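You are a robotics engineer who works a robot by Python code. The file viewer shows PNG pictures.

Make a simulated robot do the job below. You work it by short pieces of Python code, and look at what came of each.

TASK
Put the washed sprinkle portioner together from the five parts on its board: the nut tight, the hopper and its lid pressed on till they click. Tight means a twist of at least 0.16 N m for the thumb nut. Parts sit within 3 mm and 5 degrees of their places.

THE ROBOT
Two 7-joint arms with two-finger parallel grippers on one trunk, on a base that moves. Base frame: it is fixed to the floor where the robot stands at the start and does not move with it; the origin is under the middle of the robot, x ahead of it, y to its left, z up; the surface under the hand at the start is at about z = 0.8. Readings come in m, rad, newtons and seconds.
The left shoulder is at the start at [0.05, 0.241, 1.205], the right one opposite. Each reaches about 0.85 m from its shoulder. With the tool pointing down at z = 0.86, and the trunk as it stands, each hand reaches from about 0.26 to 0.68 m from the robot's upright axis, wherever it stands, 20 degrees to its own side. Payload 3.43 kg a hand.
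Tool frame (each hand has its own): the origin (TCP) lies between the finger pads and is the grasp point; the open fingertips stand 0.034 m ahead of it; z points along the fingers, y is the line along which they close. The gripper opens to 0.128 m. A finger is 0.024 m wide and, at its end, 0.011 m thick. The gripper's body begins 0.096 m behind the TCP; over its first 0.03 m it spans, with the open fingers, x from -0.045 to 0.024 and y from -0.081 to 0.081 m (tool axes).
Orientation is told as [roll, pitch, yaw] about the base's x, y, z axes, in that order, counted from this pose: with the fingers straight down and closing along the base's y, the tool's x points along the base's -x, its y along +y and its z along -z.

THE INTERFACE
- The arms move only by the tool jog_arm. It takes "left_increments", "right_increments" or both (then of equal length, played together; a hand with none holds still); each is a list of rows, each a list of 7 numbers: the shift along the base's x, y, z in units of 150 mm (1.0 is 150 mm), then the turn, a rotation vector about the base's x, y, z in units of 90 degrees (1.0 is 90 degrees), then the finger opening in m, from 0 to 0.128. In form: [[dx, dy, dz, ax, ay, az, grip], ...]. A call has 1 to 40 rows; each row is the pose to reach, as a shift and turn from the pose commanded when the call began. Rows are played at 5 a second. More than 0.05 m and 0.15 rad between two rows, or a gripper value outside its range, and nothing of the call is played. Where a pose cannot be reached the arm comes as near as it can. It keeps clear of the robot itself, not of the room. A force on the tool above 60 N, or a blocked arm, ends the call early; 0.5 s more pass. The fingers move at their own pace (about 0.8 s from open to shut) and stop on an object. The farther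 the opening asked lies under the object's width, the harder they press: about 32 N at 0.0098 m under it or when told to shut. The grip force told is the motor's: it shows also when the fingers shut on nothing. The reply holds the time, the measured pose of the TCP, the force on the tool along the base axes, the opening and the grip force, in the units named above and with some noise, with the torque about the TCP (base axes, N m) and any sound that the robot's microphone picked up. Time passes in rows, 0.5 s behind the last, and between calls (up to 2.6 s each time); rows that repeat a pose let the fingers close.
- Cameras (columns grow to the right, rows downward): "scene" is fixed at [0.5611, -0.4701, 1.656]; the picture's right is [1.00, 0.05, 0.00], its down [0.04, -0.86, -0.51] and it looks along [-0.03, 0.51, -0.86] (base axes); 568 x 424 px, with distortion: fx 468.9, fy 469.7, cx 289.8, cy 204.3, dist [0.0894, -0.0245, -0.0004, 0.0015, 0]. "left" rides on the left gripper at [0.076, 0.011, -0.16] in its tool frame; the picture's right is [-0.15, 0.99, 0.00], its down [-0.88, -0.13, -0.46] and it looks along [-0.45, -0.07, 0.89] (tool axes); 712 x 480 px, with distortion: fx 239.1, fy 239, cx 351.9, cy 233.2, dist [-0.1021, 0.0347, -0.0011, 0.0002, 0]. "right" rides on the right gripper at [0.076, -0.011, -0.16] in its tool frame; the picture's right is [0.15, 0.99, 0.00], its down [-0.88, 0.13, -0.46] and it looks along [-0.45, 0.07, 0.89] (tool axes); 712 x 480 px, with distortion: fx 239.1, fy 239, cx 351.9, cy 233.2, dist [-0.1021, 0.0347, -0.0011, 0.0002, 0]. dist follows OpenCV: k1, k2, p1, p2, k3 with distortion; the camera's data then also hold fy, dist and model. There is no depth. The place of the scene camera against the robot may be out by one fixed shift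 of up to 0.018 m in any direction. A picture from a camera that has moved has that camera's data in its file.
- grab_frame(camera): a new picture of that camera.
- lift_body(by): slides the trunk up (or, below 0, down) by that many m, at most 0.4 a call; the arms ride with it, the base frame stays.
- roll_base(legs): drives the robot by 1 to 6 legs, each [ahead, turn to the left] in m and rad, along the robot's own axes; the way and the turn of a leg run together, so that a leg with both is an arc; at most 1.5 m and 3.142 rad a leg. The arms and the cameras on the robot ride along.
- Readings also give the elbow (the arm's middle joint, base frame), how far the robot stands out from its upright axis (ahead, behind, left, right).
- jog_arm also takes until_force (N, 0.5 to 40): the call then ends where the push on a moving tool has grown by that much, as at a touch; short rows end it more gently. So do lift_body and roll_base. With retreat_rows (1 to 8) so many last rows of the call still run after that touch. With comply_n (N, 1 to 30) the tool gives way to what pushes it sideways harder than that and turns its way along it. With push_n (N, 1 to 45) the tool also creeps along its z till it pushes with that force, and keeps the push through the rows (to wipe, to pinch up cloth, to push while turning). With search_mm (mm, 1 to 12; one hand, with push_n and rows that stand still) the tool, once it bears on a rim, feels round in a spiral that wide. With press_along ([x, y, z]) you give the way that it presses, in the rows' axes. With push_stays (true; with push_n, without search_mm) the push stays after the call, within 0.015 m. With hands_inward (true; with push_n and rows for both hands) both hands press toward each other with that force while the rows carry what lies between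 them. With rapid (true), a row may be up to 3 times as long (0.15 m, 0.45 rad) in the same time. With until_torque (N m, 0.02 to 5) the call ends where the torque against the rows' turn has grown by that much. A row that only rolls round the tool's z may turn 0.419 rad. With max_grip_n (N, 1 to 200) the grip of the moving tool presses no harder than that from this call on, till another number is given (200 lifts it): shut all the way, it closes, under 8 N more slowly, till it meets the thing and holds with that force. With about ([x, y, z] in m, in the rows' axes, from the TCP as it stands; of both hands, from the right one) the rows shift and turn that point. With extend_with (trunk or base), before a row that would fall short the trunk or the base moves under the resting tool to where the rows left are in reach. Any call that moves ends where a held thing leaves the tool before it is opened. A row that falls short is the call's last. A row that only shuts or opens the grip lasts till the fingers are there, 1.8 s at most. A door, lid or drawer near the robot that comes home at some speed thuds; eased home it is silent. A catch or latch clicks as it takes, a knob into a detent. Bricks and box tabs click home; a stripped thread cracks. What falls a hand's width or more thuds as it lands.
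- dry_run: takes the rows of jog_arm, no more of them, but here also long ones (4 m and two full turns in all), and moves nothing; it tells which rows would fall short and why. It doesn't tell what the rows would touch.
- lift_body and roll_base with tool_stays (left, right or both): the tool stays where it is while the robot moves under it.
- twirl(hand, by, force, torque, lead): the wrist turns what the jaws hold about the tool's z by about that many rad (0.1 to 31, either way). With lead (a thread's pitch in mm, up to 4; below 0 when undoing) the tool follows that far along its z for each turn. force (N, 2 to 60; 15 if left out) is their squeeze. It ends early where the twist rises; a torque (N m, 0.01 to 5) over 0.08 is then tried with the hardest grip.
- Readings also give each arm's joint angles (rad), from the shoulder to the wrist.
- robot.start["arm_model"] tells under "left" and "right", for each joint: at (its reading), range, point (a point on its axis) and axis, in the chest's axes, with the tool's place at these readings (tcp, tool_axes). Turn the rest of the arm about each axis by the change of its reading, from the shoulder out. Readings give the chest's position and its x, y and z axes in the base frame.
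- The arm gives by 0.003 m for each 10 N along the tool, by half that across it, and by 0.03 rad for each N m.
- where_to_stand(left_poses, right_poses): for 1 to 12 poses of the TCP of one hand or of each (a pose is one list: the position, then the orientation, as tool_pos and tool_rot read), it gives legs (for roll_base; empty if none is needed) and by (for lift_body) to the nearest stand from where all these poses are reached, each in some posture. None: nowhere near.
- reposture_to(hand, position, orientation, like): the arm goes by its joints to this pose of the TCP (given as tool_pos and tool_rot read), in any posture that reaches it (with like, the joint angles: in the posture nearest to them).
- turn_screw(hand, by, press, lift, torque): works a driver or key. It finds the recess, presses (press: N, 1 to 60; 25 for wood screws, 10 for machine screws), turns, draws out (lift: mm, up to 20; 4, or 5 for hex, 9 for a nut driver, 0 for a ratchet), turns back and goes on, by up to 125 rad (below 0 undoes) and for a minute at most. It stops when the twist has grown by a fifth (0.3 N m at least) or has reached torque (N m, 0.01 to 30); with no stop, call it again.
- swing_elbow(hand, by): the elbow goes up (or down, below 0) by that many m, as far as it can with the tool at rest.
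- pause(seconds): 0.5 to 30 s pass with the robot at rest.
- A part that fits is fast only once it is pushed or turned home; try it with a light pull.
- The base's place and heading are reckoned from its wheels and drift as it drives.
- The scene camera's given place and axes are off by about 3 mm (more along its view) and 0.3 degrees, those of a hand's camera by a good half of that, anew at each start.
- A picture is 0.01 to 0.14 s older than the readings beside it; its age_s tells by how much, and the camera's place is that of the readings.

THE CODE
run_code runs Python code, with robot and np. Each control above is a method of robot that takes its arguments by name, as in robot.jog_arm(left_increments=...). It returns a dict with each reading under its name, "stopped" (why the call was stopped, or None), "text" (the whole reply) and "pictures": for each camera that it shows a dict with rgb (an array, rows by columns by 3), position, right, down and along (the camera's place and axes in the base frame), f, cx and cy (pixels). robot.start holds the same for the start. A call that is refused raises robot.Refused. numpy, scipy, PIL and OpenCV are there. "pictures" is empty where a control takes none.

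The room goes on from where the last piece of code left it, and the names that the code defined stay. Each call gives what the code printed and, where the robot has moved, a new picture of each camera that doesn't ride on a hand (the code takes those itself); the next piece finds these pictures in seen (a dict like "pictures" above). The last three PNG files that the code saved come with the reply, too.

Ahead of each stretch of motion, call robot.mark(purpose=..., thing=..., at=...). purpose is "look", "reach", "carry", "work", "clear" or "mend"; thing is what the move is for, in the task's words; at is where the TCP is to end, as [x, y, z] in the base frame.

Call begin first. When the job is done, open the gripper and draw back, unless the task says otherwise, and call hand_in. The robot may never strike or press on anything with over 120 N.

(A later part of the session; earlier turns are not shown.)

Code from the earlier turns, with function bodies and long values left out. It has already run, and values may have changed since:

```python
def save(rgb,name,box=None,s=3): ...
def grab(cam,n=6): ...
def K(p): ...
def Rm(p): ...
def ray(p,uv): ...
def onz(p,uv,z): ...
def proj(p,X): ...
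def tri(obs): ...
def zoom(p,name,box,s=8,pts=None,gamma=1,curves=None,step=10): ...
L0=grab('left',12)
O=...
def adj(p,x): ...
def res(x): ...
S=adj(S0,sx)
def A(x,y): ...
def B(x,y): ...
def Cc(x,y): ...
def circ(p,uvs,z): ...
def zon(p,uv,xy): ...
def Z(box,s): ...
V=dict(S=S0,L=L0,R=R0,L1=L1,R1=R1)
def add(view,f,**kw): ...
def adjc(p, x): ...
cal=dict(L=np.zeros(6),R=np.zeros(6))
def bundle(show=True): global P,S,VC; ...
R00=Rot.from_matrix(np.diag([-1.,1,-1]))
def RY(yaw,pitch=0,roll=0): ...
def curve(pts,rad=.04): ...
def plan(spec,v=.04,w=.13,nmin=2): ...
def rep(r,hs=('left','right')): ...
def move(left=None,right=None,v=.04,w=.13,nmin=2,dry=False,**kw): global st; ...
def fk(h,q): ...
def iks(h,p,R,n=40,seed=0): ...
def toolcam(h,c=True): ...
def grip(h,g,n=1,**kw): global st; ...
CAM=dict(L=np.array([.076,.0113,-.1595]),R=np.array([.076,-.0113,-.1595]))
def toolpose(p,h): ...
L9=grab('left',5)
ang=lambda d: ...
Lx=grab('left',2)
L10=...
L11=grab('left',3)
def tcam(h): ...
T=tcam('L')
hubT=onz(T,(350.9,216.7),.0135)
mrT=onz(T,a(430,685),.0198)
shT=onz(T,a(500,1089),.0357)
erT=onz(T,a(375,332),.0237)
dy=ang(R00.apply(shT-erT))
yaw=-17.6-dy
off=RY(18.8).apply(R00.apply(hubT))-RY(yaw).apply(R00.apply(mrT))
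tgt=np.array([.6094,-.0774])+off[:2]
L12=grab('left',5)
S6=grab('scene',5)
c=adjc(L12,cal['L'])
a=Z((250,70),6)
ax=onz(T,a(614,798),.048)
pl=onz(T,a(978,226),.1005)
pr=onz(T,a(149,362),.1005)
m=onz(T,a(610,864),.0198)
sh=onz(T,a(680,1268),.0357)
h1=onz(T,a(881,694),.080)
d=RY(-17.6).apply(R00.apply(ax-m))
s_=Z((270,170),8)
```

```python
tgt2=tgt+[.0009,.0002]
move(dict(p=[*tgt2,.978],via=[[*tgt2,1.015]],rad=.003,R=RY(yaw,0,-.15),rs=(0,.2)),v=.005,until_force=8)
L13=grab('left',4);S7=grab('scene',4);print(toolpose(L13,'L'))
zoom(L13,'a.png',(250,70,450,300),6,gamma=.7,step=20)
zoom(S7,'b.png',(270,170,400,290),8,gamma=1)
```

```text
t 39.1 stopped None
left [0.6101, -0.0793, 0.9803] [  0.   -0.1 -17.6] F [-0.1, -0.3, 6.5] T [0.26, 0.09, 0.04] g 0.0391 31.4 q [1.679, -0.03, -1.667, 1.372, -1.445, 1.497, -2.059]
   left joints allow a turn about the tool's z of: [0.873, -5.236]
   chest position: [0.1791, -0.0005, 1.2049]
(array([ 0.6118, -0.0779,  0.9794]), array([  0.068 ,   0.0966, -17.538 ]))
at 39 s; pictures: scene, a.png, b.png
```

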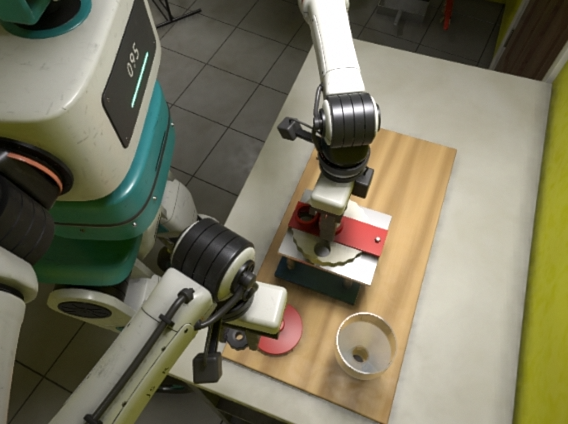

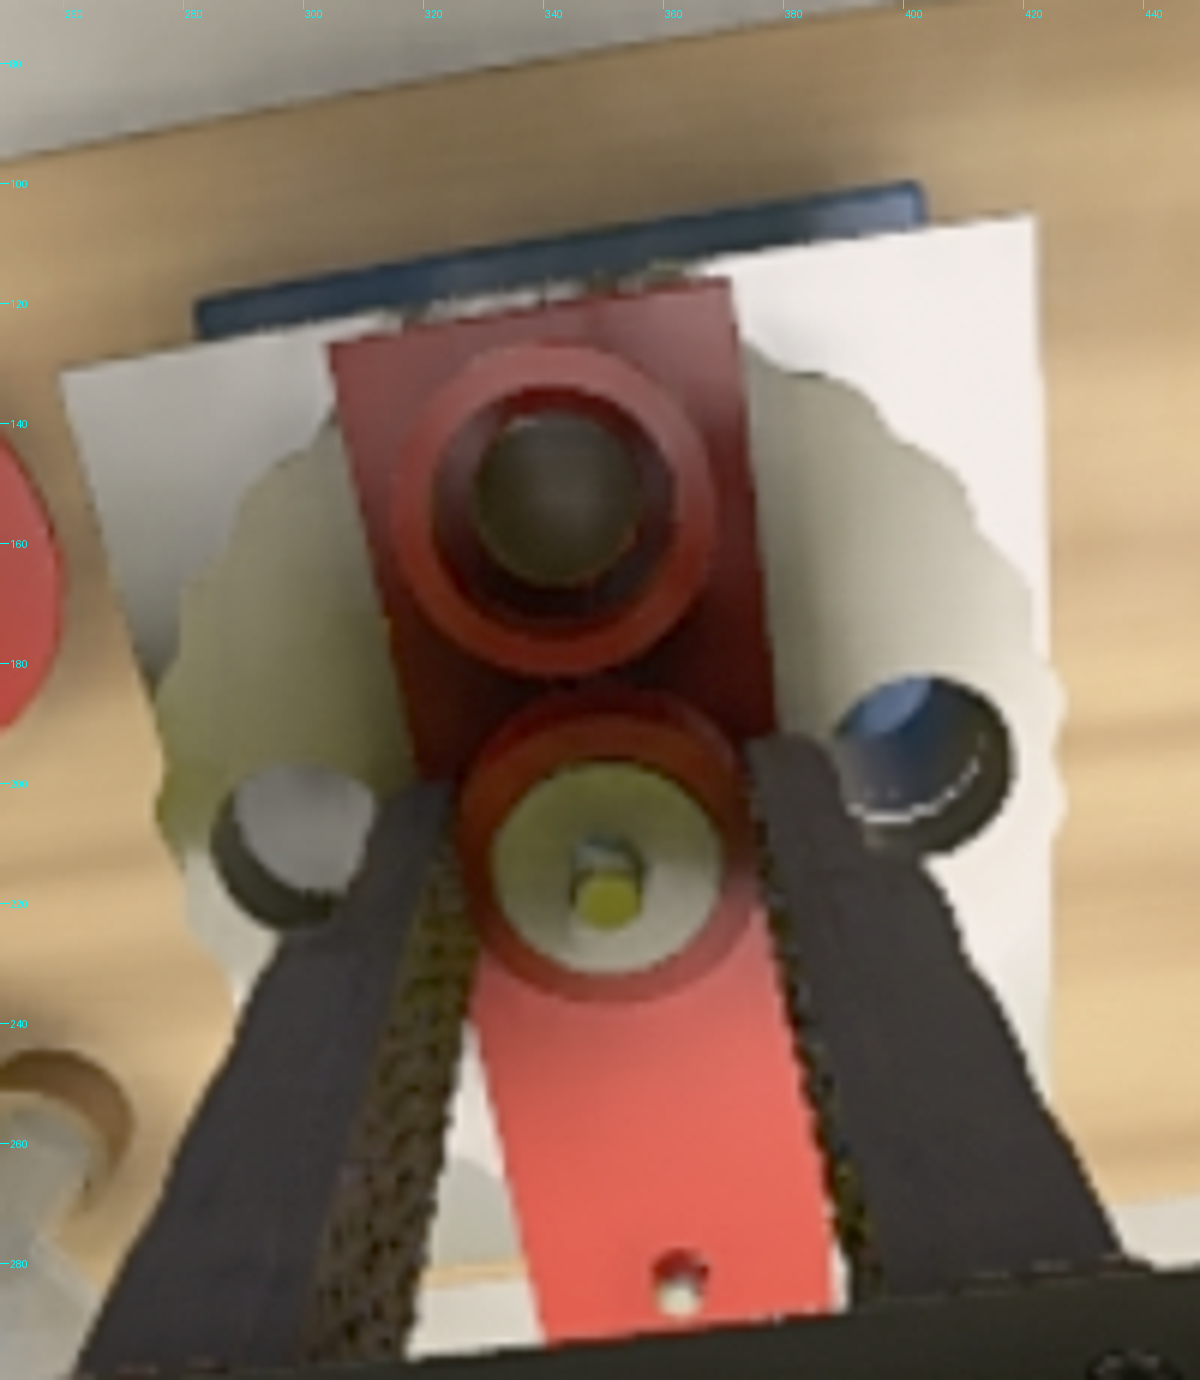

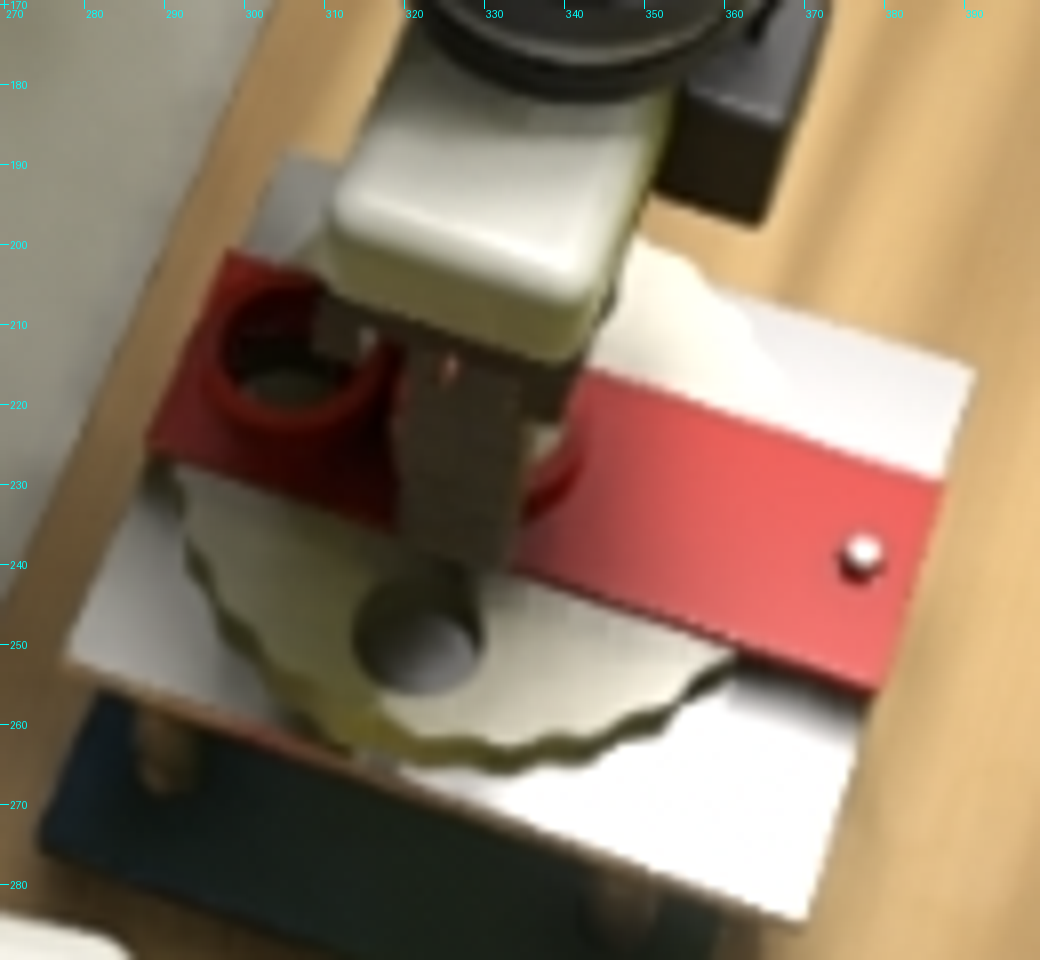

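```python
mL=dict(p=[.672,.12,1.01],R=RY(-17.6,0,-35),rs=(.2,1),via=[[*tgt2,1.05]],rad=.04)
move(mL,dry=True)
robot.mark(purpose='clear',thing='red bridge',at=mL['p'])
grip('left',.056)
move(mL)
L14=grab('left',5);S8=grab('scene',4)
robot.mark(purpose='carry',thing='thumb nut',at=[.609,-.078,1.008])
move(right=dict(p=[.609,-.078,1.025],via=[[.595,-.10,1.055]],rad=.04))
R7=grab('right',5);L15=grab('left',5)
zoom(L15,'a.png',(120,60,330,260),6,gamma=.8,step=20)
zoom(R7,'b.png',(250,110,450,300),6,gamma=.8,step=20,pts=proj(adjc(R7,cal['R']),np.array([P[k] for k in('pc_l','pc_r','pin','pc_fr','axt')])))
zoom(L14,'c.png',(150,80,330,260),7,gamma=.8,step=20)
```

```text
9 every row is in reach
t 40.3 stopped None
left [0.6101, -0.0793, 0.9804] [ -0.1  -0.1 -17.8] F [0.3, 1.0, 0.0] T [0.01, 0.02, -0.02] g 0.0562 0.0 q [1.679, -0.028, -1.667, 1.374, -1.445, 1.496, -2.059]
   left_mean force: [-0.07, -0.01, 0.03]
   right_mean force: [-0.25, 0.01, 0.05]
   left joints allow a turn about the tool's z of: [0.873, -5.236]
   chest position: [0.1796, -0.0006, 1.2047]
t 42.6 stopped None
left [0.6703, 0.119, 1.0088] [-35.   -0.3 -17.6] F [-0.5, -0.9, 0.6] T [-0.02, -0.02, 0.02] g 0.0562 0.0 q [1.422, 0.719, -1.353, 1.457, -1.136, 1.426, -2.744]
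   left joints allow a turn about the tool's z of: [0.175, -6.283]
   chest position: [0.1795, -0.0006, 1.2047]
t 44.9 stopped None
right [0.6087, -0.0775, 1.0257] [ 0.   0.2 79.9] F [-0.3, 0.4, -0.6] T [0.0, 0.0, 0.0] g 0.0336 32.3 q [1.737, 0.464, -1.592, 1.775, 1.726, -1.597, -0.08]
   right joints allow a turn about the tool's z of: [3.142, -2.793]
   chest position: [0.1795, -0.0005, 1.205]
at 45 s; pictures: scene, a.png, b.png, c.png
```

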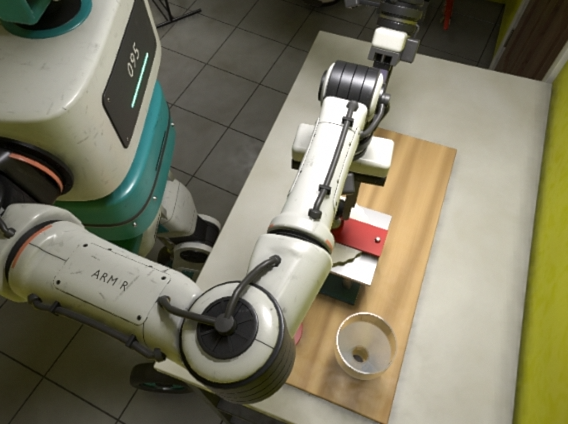

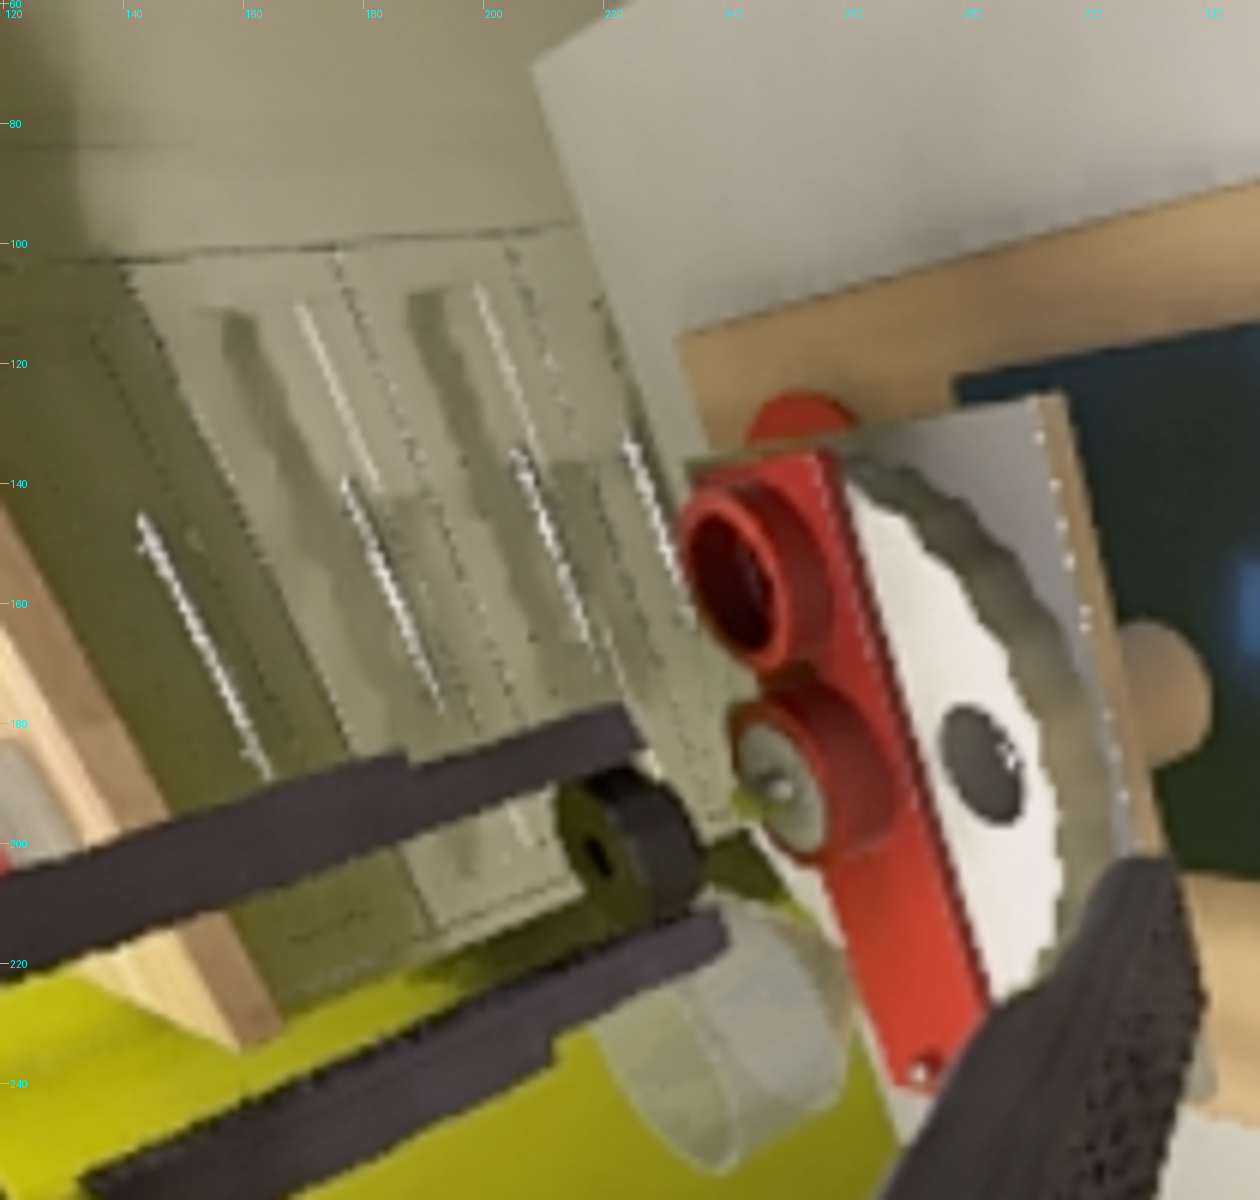

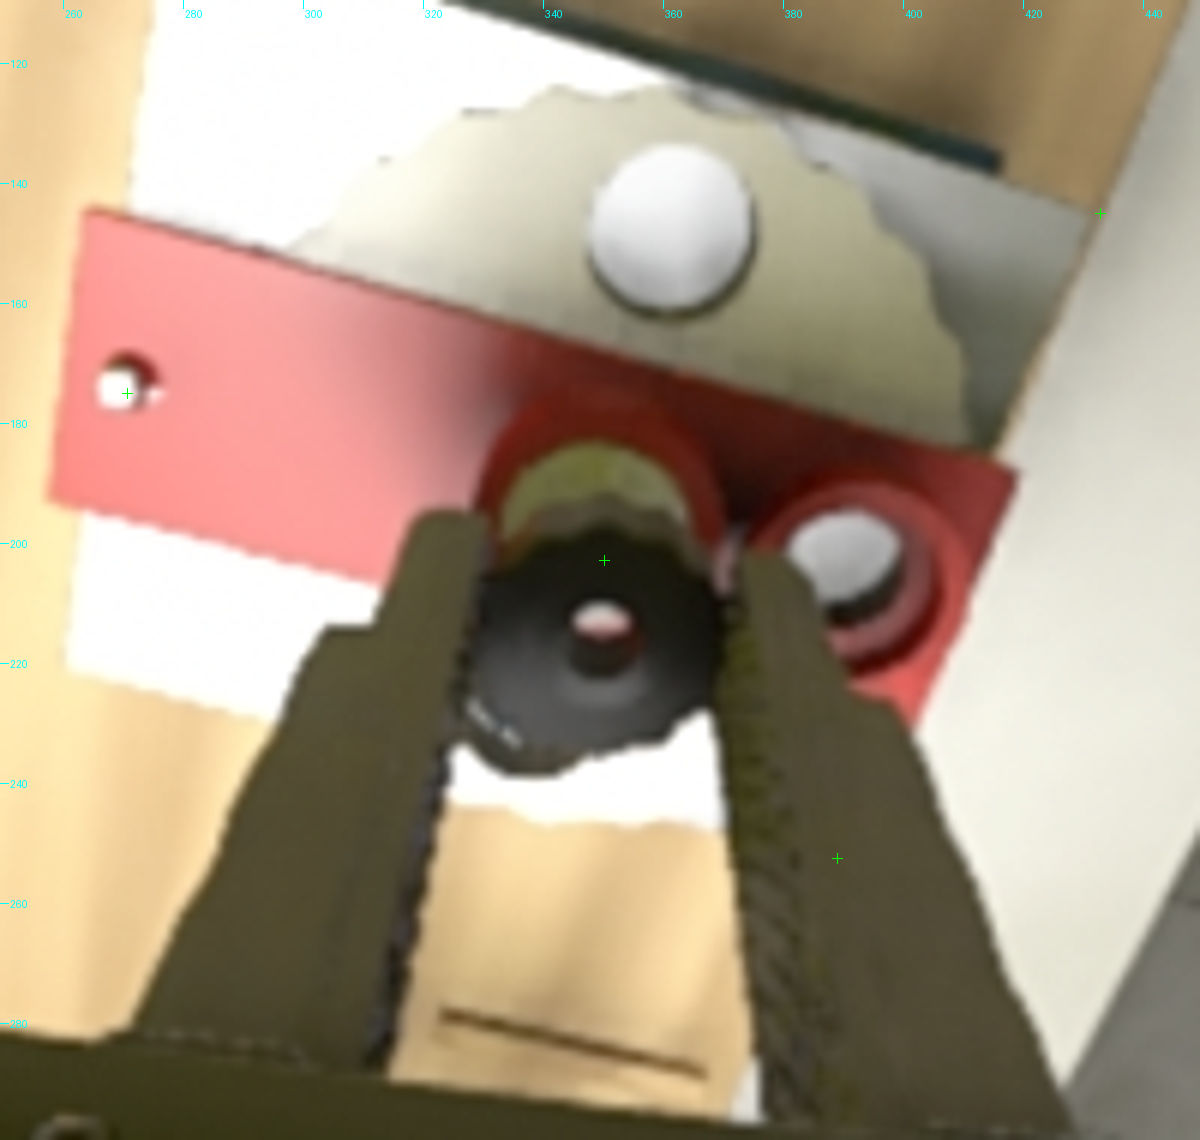

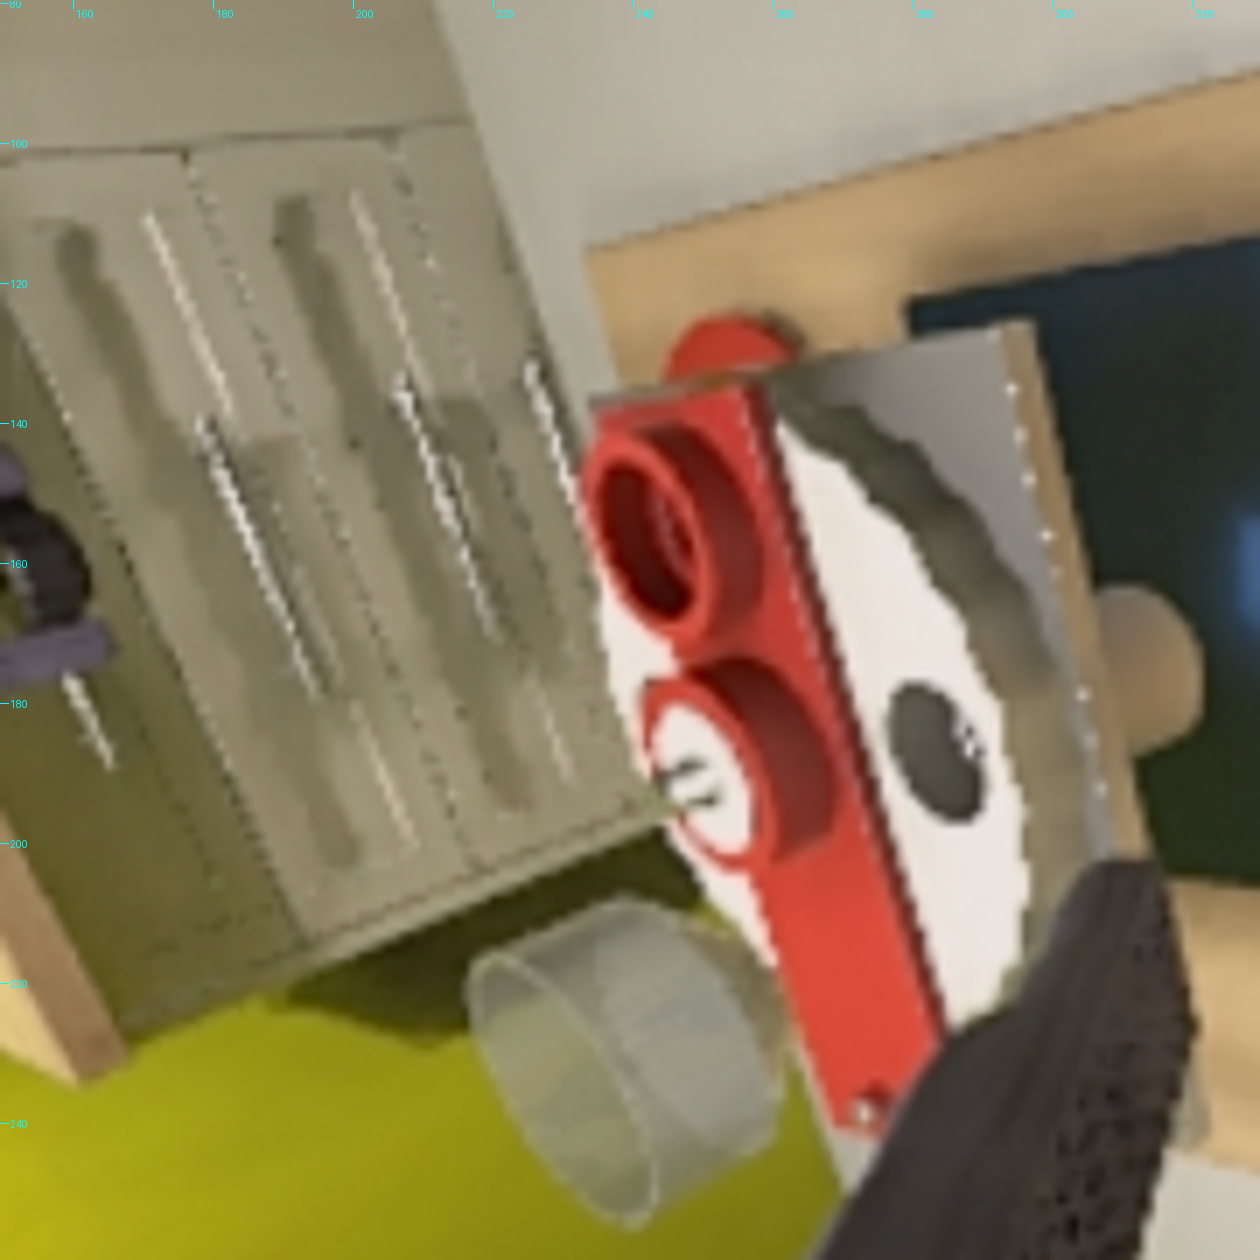

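```python
TR=tcam('R');b=Z((250,110),6);zt=1.0252
nutT=onz(TR,b(602,639),.020);print('nut',nutT)
print('hub',circ(TR,[b(499,528),b(530,467),b(597,441),b(665,467),b(692,520)],zt-.9615),'ring',circ(TR,[b(474,510),b(515,428),b(600,398),b(690,440),b(726,525)],zt-.9615))
pin=onz(TR,b(119,388),zt-.9523);wh=onz(TR,b(673,234),zt-.939);c1=onz(TR,b(84,205),zt-.945);c2=onz(TR,b(1022,470),zt-.945);c3=onz(TR,b(48,499),zt-.945)
print(pin,wh,c1,c2,c3);e=(c2-c1)/np.linalg.norm(c2-c1);print('axle from pin',pin+.082*e,'from pocket',wh+.046*np.array([-e[1],e[0],0]))
c=adjc(L15,cal['L']);a=Z((120,60),6)
print(onz(c,a(598,856),1.005),onz(c,a(783,790),.9615),onz(c,a(919,1073),.9523),onz(c,a(731,583),.9575))
def ony(p,uv,y):
    d=ray(p,uv);return p['position']+d*(y-p['position'][1])/d[1]
print(ony(c,a(598,856),-.078),ony(c,a(783,790),-.078))
print(toolpose(R7,'R'))
```

```text
nut [0.0005 0.0003 0.02  ]
hub (array([-0.0002, -0.001 ]), np.float64(0.0317)) ring (array([ 0.002 , -0.0009]), np.float64(0.0409))
[ 0.0105 -0.0819  0.0729] [0.0457 0.0047 0.0862] [ 0.0377 -0.0902  0.0802] [0.0174 0.0704 0.0802] [-0.0131 -0.0967  0.0802]
axle from pin [ 0.0002 -0.0005  0.0729] from pocket [ 0.0001 -0.0011  0.0862]
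[ 0.6077 -0.0778  1.005 ] [ 0.6098 -0.0733  0.9615] [ 0.686  -0.0956  0.9523] [ 0.5657 -0.0593  0.9575]
[ 0.6077 -0.078   1.0049] [ 0.6095 -0.078   0.9589]
(array([ 0.6094, -0.0787,  1.0266]), array([-0.0382,  0.2487, 79.757 ]))
at 45 s; pictures: none, as the robot has not moved
```

```python
AXR=np.array([.6104,-.078])
move(right=dict(p=[*AXR,.996],via=[[*AXR,1.018]],rad=.003),v=.004,until_force=4)
R8=grab('right',4);L16=grab('left',4)
zoom(L16,'a.png',(190,120,300,250),9,gamma=.7,step=20)
zoom(R8,'b.png',(250,110,450,300),6,gamma=.7,step=20);print(toolpose(R8,'R'))
```

```text
t 46.9 stopped stopped in row 8 (right hand): the force on the tool changed by as much as was asked; the commanded pose now lies on the row's line, as far along as the tool got
right [0.611, -0.0773, 1.008] [ 0.1  0.2 79.9] F [-0.1, 0.4, 0.8] T [0.01, 0.05, 0.0] g 0.0336 32.1 q [1.703, 0.463, -1.607, 1.773, 1.693, -1.573, -0.084]
   right joints allow a turn about the tool's z of: [3.142, -2.793]
   chest position: [0.1795, -0.0006, 1.2049]
   stopped in row 8 (right hand): the force on the tool changed by as much as was asked; the commanded pose now lies on the row's line, as far along as the tool got
(array([ 0.6105, -0.0777,  1.0092]), array([ 0.0843,  0.1689, 79.8347]))
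at 47 s; pictures: scene, a.png, b.png
```

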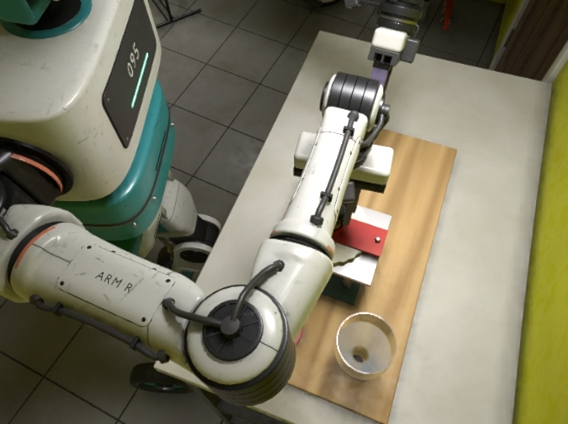

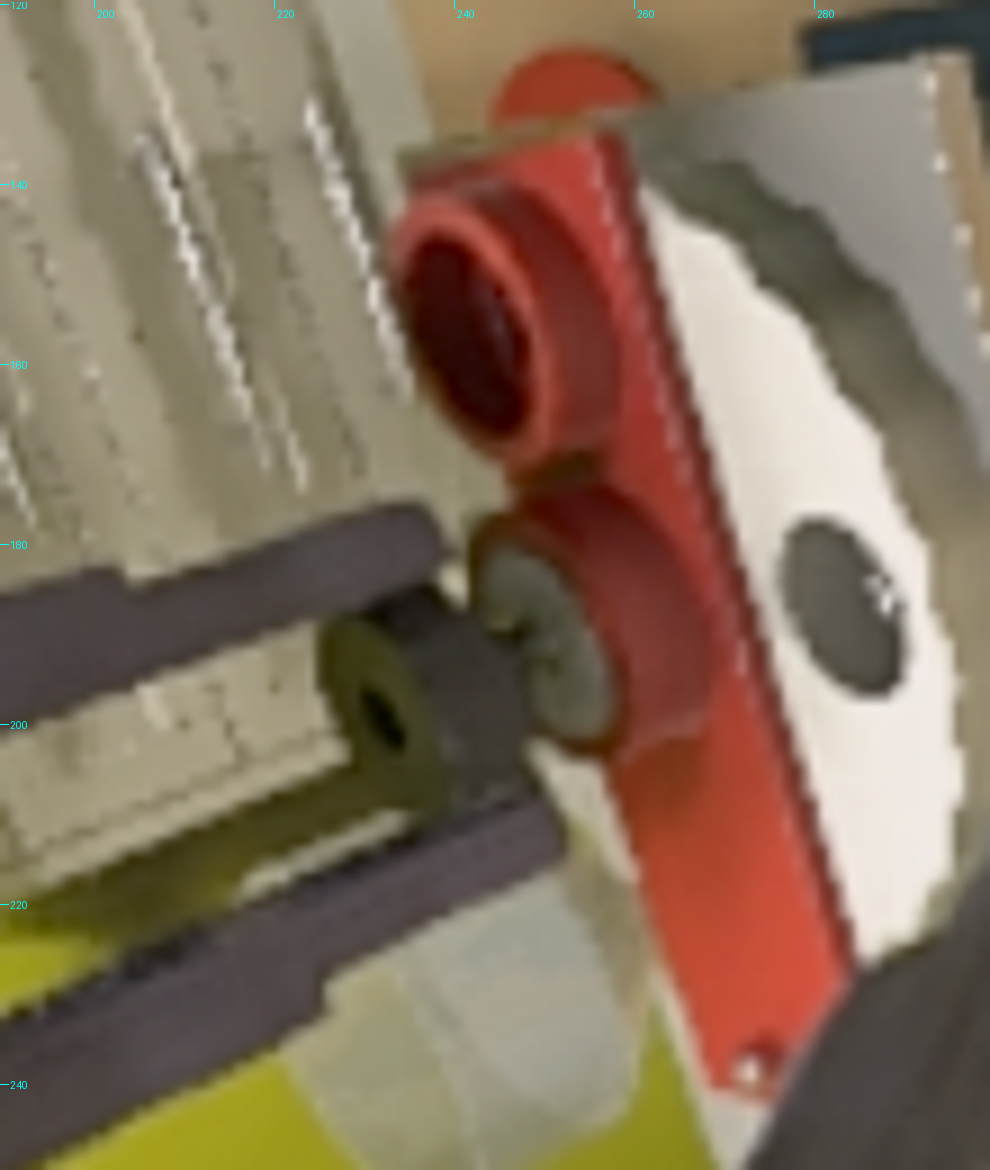

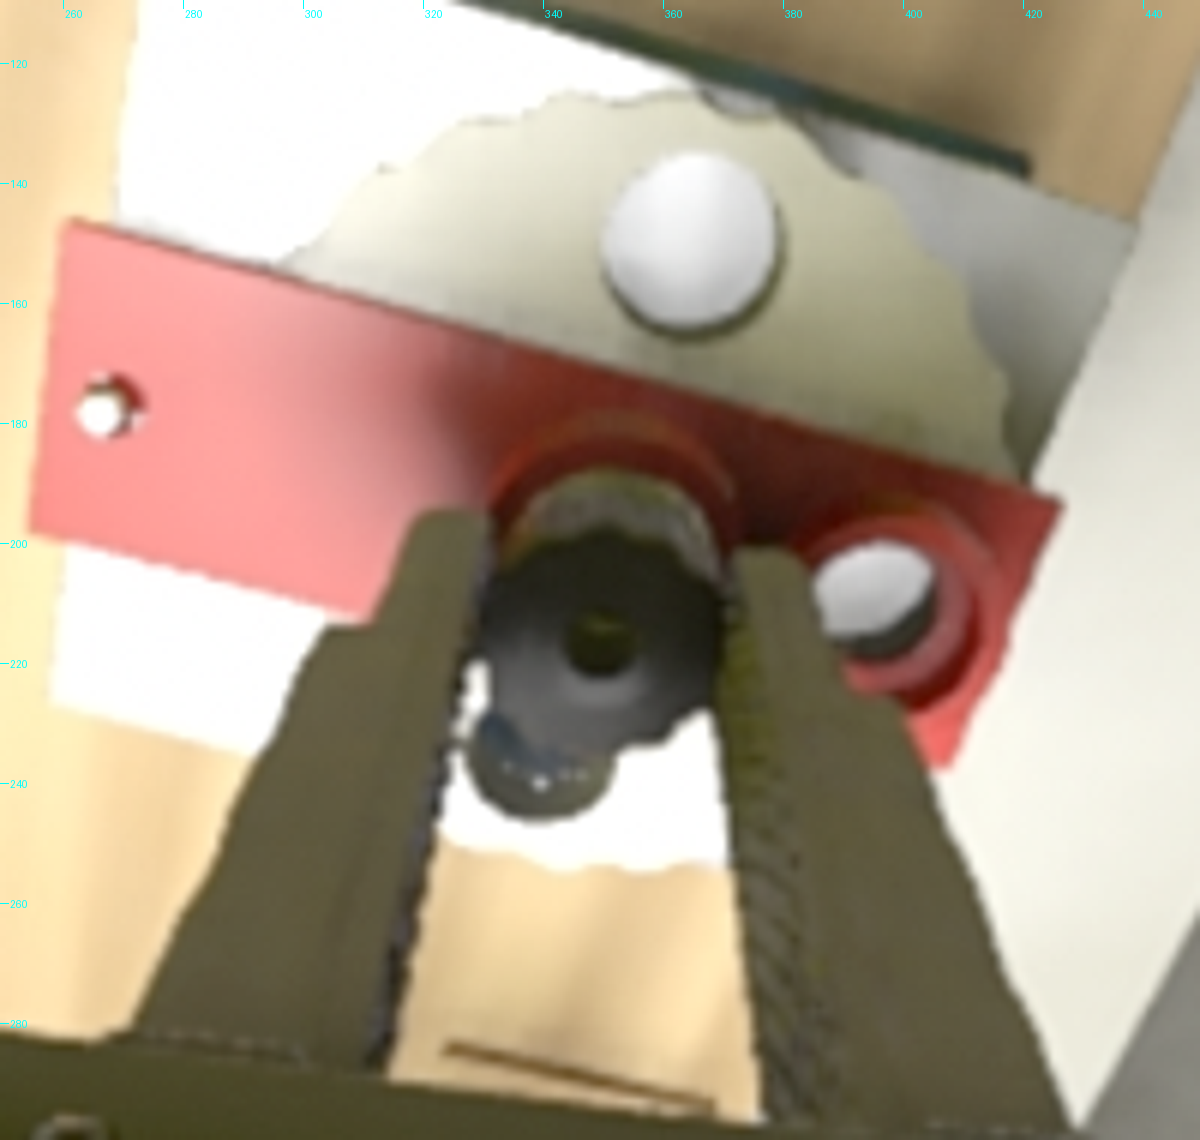

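```python
zt=1.0084
nutT=onz(TR,b(602,640),.020);print('nut',nutT)
pin=onz(TR,b(101,414),zt-.9523);wh=onz(TR,b(695,247),zt-.939);c1=onz(TR,b(64,215),zt-.945);c2=onz(TR,b(1067,501),zt-.945);c3=onz(TR,b(27,531),zt-.945);c4=onz(TR,b(948,771),zt-.945)
print(pin,wh,c1,c2,c3,c4);e=(c2-c1)/np.linalg.norm(c2-c1);print('axle from pin',pin+.082*e,'from pocket',wh+.046*np.array([-e[1],e[0],0]))
c=adjc(L15,cal['L']);a=Z((190,120),9)
print(ony(c,a(383,720),-.078),ony(c,a(545,652),-.078))
R8=grab('right',8);L16=grab('left',8)
zoom(R8,'a.png',(320,175,380,245),14,gamma=.5);zoom(L16,'b.png',(215,170,275,220),16,gamma=.5)
```

```text
nut [0.0003 0.0003 0.02  ]
[ 0.0108 -0.0794  0.0561] [0.0465 0.0074 0.0694] [ 0.0385 -0.0875  0.0634] [0.0177 0.0735 0.0634] [-0.0129 -0.0942  0.0634] [-0.0337  0.0668  0.0634]
axle from pin [0.0003 0.0019 0.0561] from pocket [0.0008 0.0015 0.0694]
[ 0.6107 -0.078   0.988 ] [ 0.6105 -0.078   0.9594]
at 47 s; pictures: a.png, b.png
```

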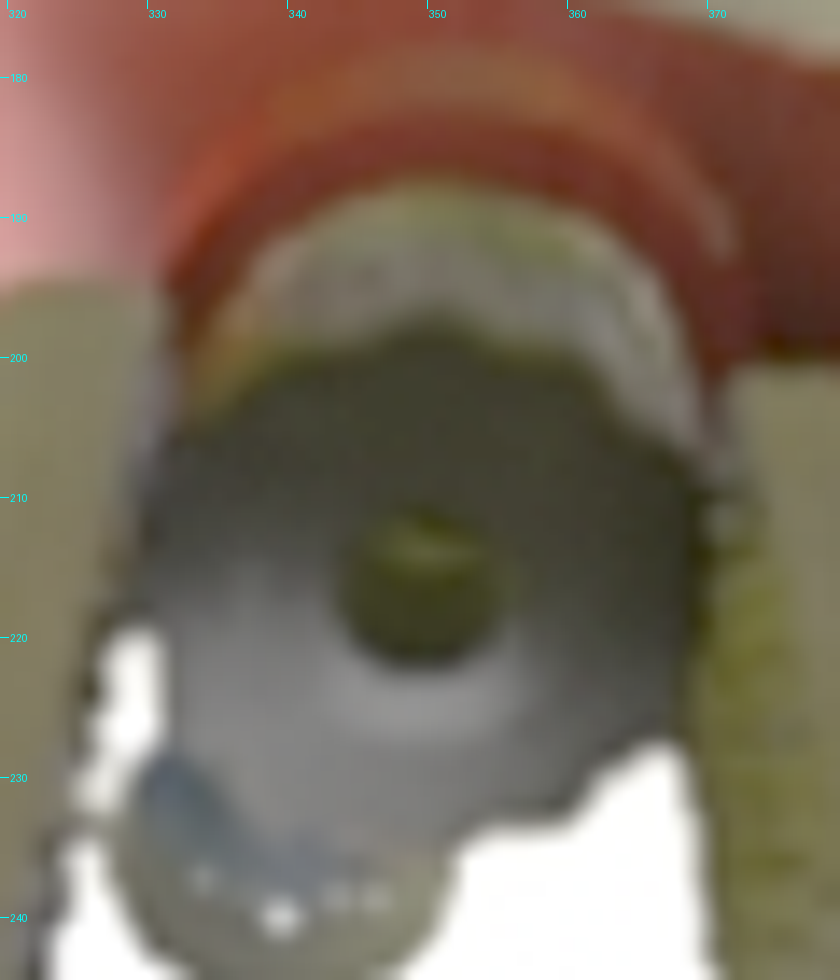

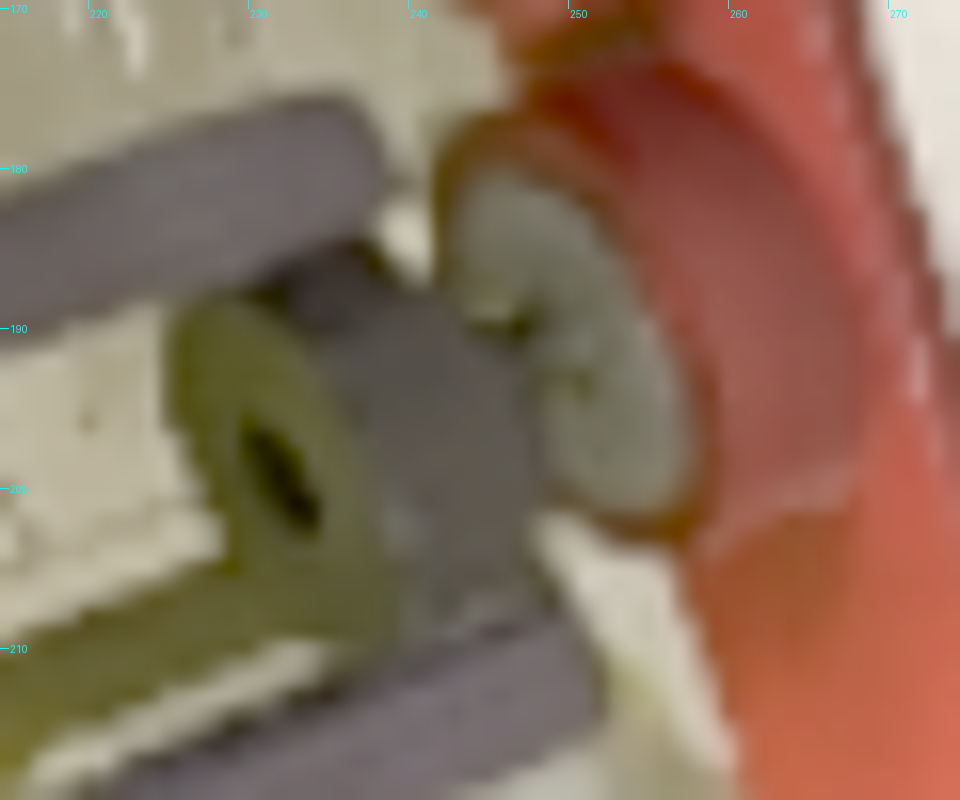

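```python
rows=[[-.0012*f/.15,.0001*f/.15,0,0,0,0,.02] for f in(.4,.8,1,1)]
st=robot.jog_arm(right_increments=rows,push_n=4);rep(st,['right'])
R9=grab('right',4);L17=grab('left',4)
zoom(L17,'a.png',(215,170,275,220),16,gamma=.5)
zoom(R9,'b.png',(250,110,450,300),6,gamma=.7,step=20);print(toolpose(R9,'R'))
```

```text
t 48.0 stopped None
right [0.6088, -0.0781, 1.0046] [ 0.1  0.2 79.9] F [0.2, -0.1, 0.1] T [-0.01, 0.02, 0.02] g 0.0336 32.3 q [1.696, 0.464, -1.613, 1.78, 1.684, -1.567, -0.079]
   right joints allow a turn about the tool's z of: [3.142, -2.793]
   chest position: [0.1795, -0.0006, 1.205]
(array([ 0.6095, -0.0784,  1.0048]), array([-0.0383,  0.2747, 79.7244]))
at 48 s; pictures: scene, a.png, b.png
```

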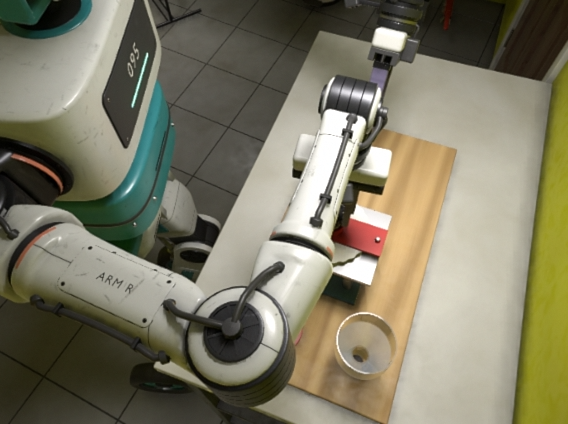

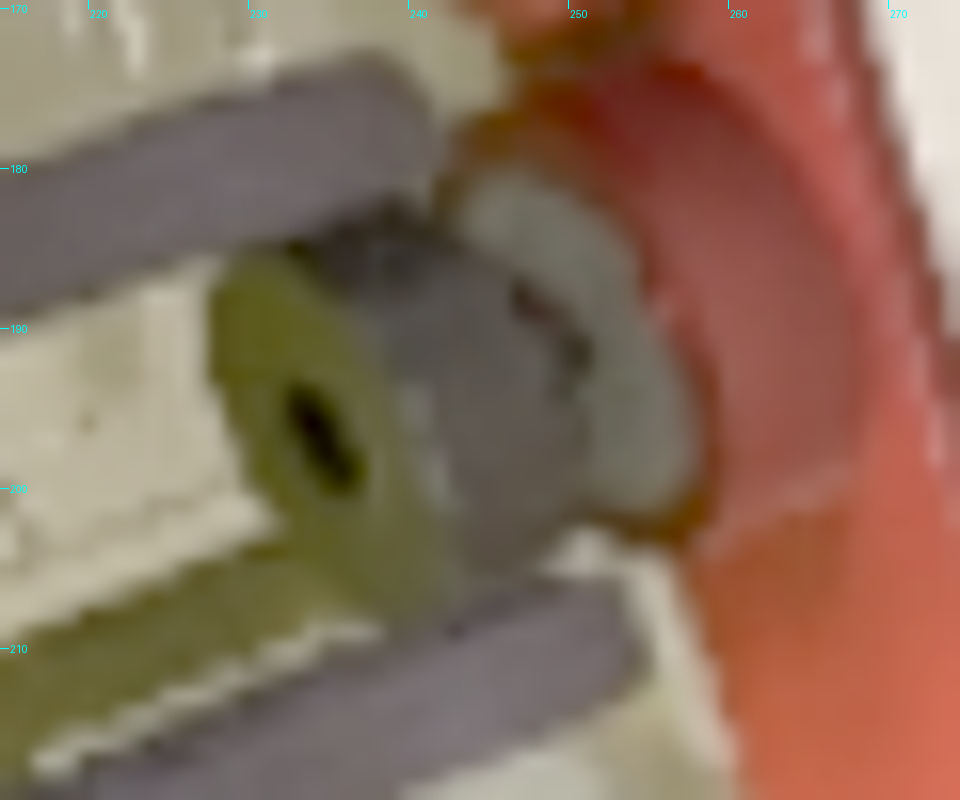

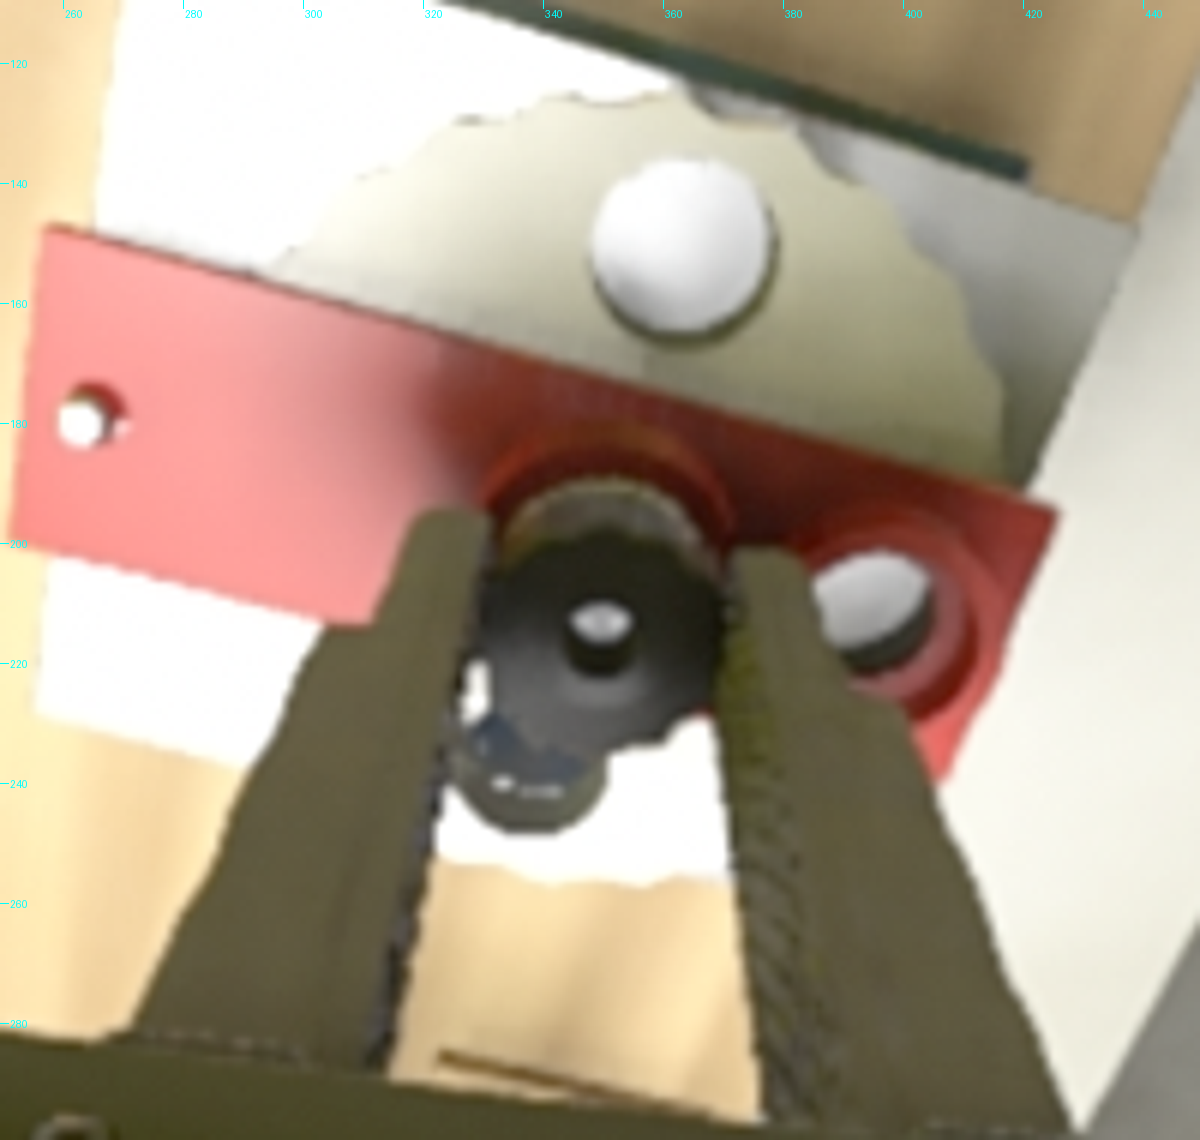

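```python
robot.mark(purpose='work',thing='thumb nut',at=[.609,-.078,.999])
angs=np.cumsum([.1,.2]+[.3]*8+[.15])
rows=[[0,0,0,0,0,-t/(np.pi/2),.02] for t in angs]
print(robot.dry_run(right_increments=rows)['text'])
st=robot.jog_arm(right_increments=rows,push_n=4,until_torque=.25);rep(st,['right'])
R9=grab('right',4);L17=grab('left',4)
zoom(L17,'a.png',(190,120,300,250),9,gamma=.6)
zoom(R9,'b.png',(250,110,450,300),6,gamma=.7,step=20);print(toolpose(R9,'R'))
```

```text
every row is in reach
t 50.5 stopped None
right [0.6086, -0.0781, 1.0033] [  0.2   0.1 -83.6] F [0.2, -1.9, 5.3] T [0.03, 0.03, 0.03] g 0.0336 32.1 q [1.703, 0.471, -1.623, 1.785, 1.688, -1.55, 2.77]
   right joints allow a turn about the tool's z of: [0.175, -5.76]
   chest position: [0.1791, -0.0007, 1.205]
(array([ 0.6097, -0.0788,  1.0039]), array([  0.031 ,   0.1458, -83.5459]))
at 51 s; pictures: scene, a.png, b.png
```

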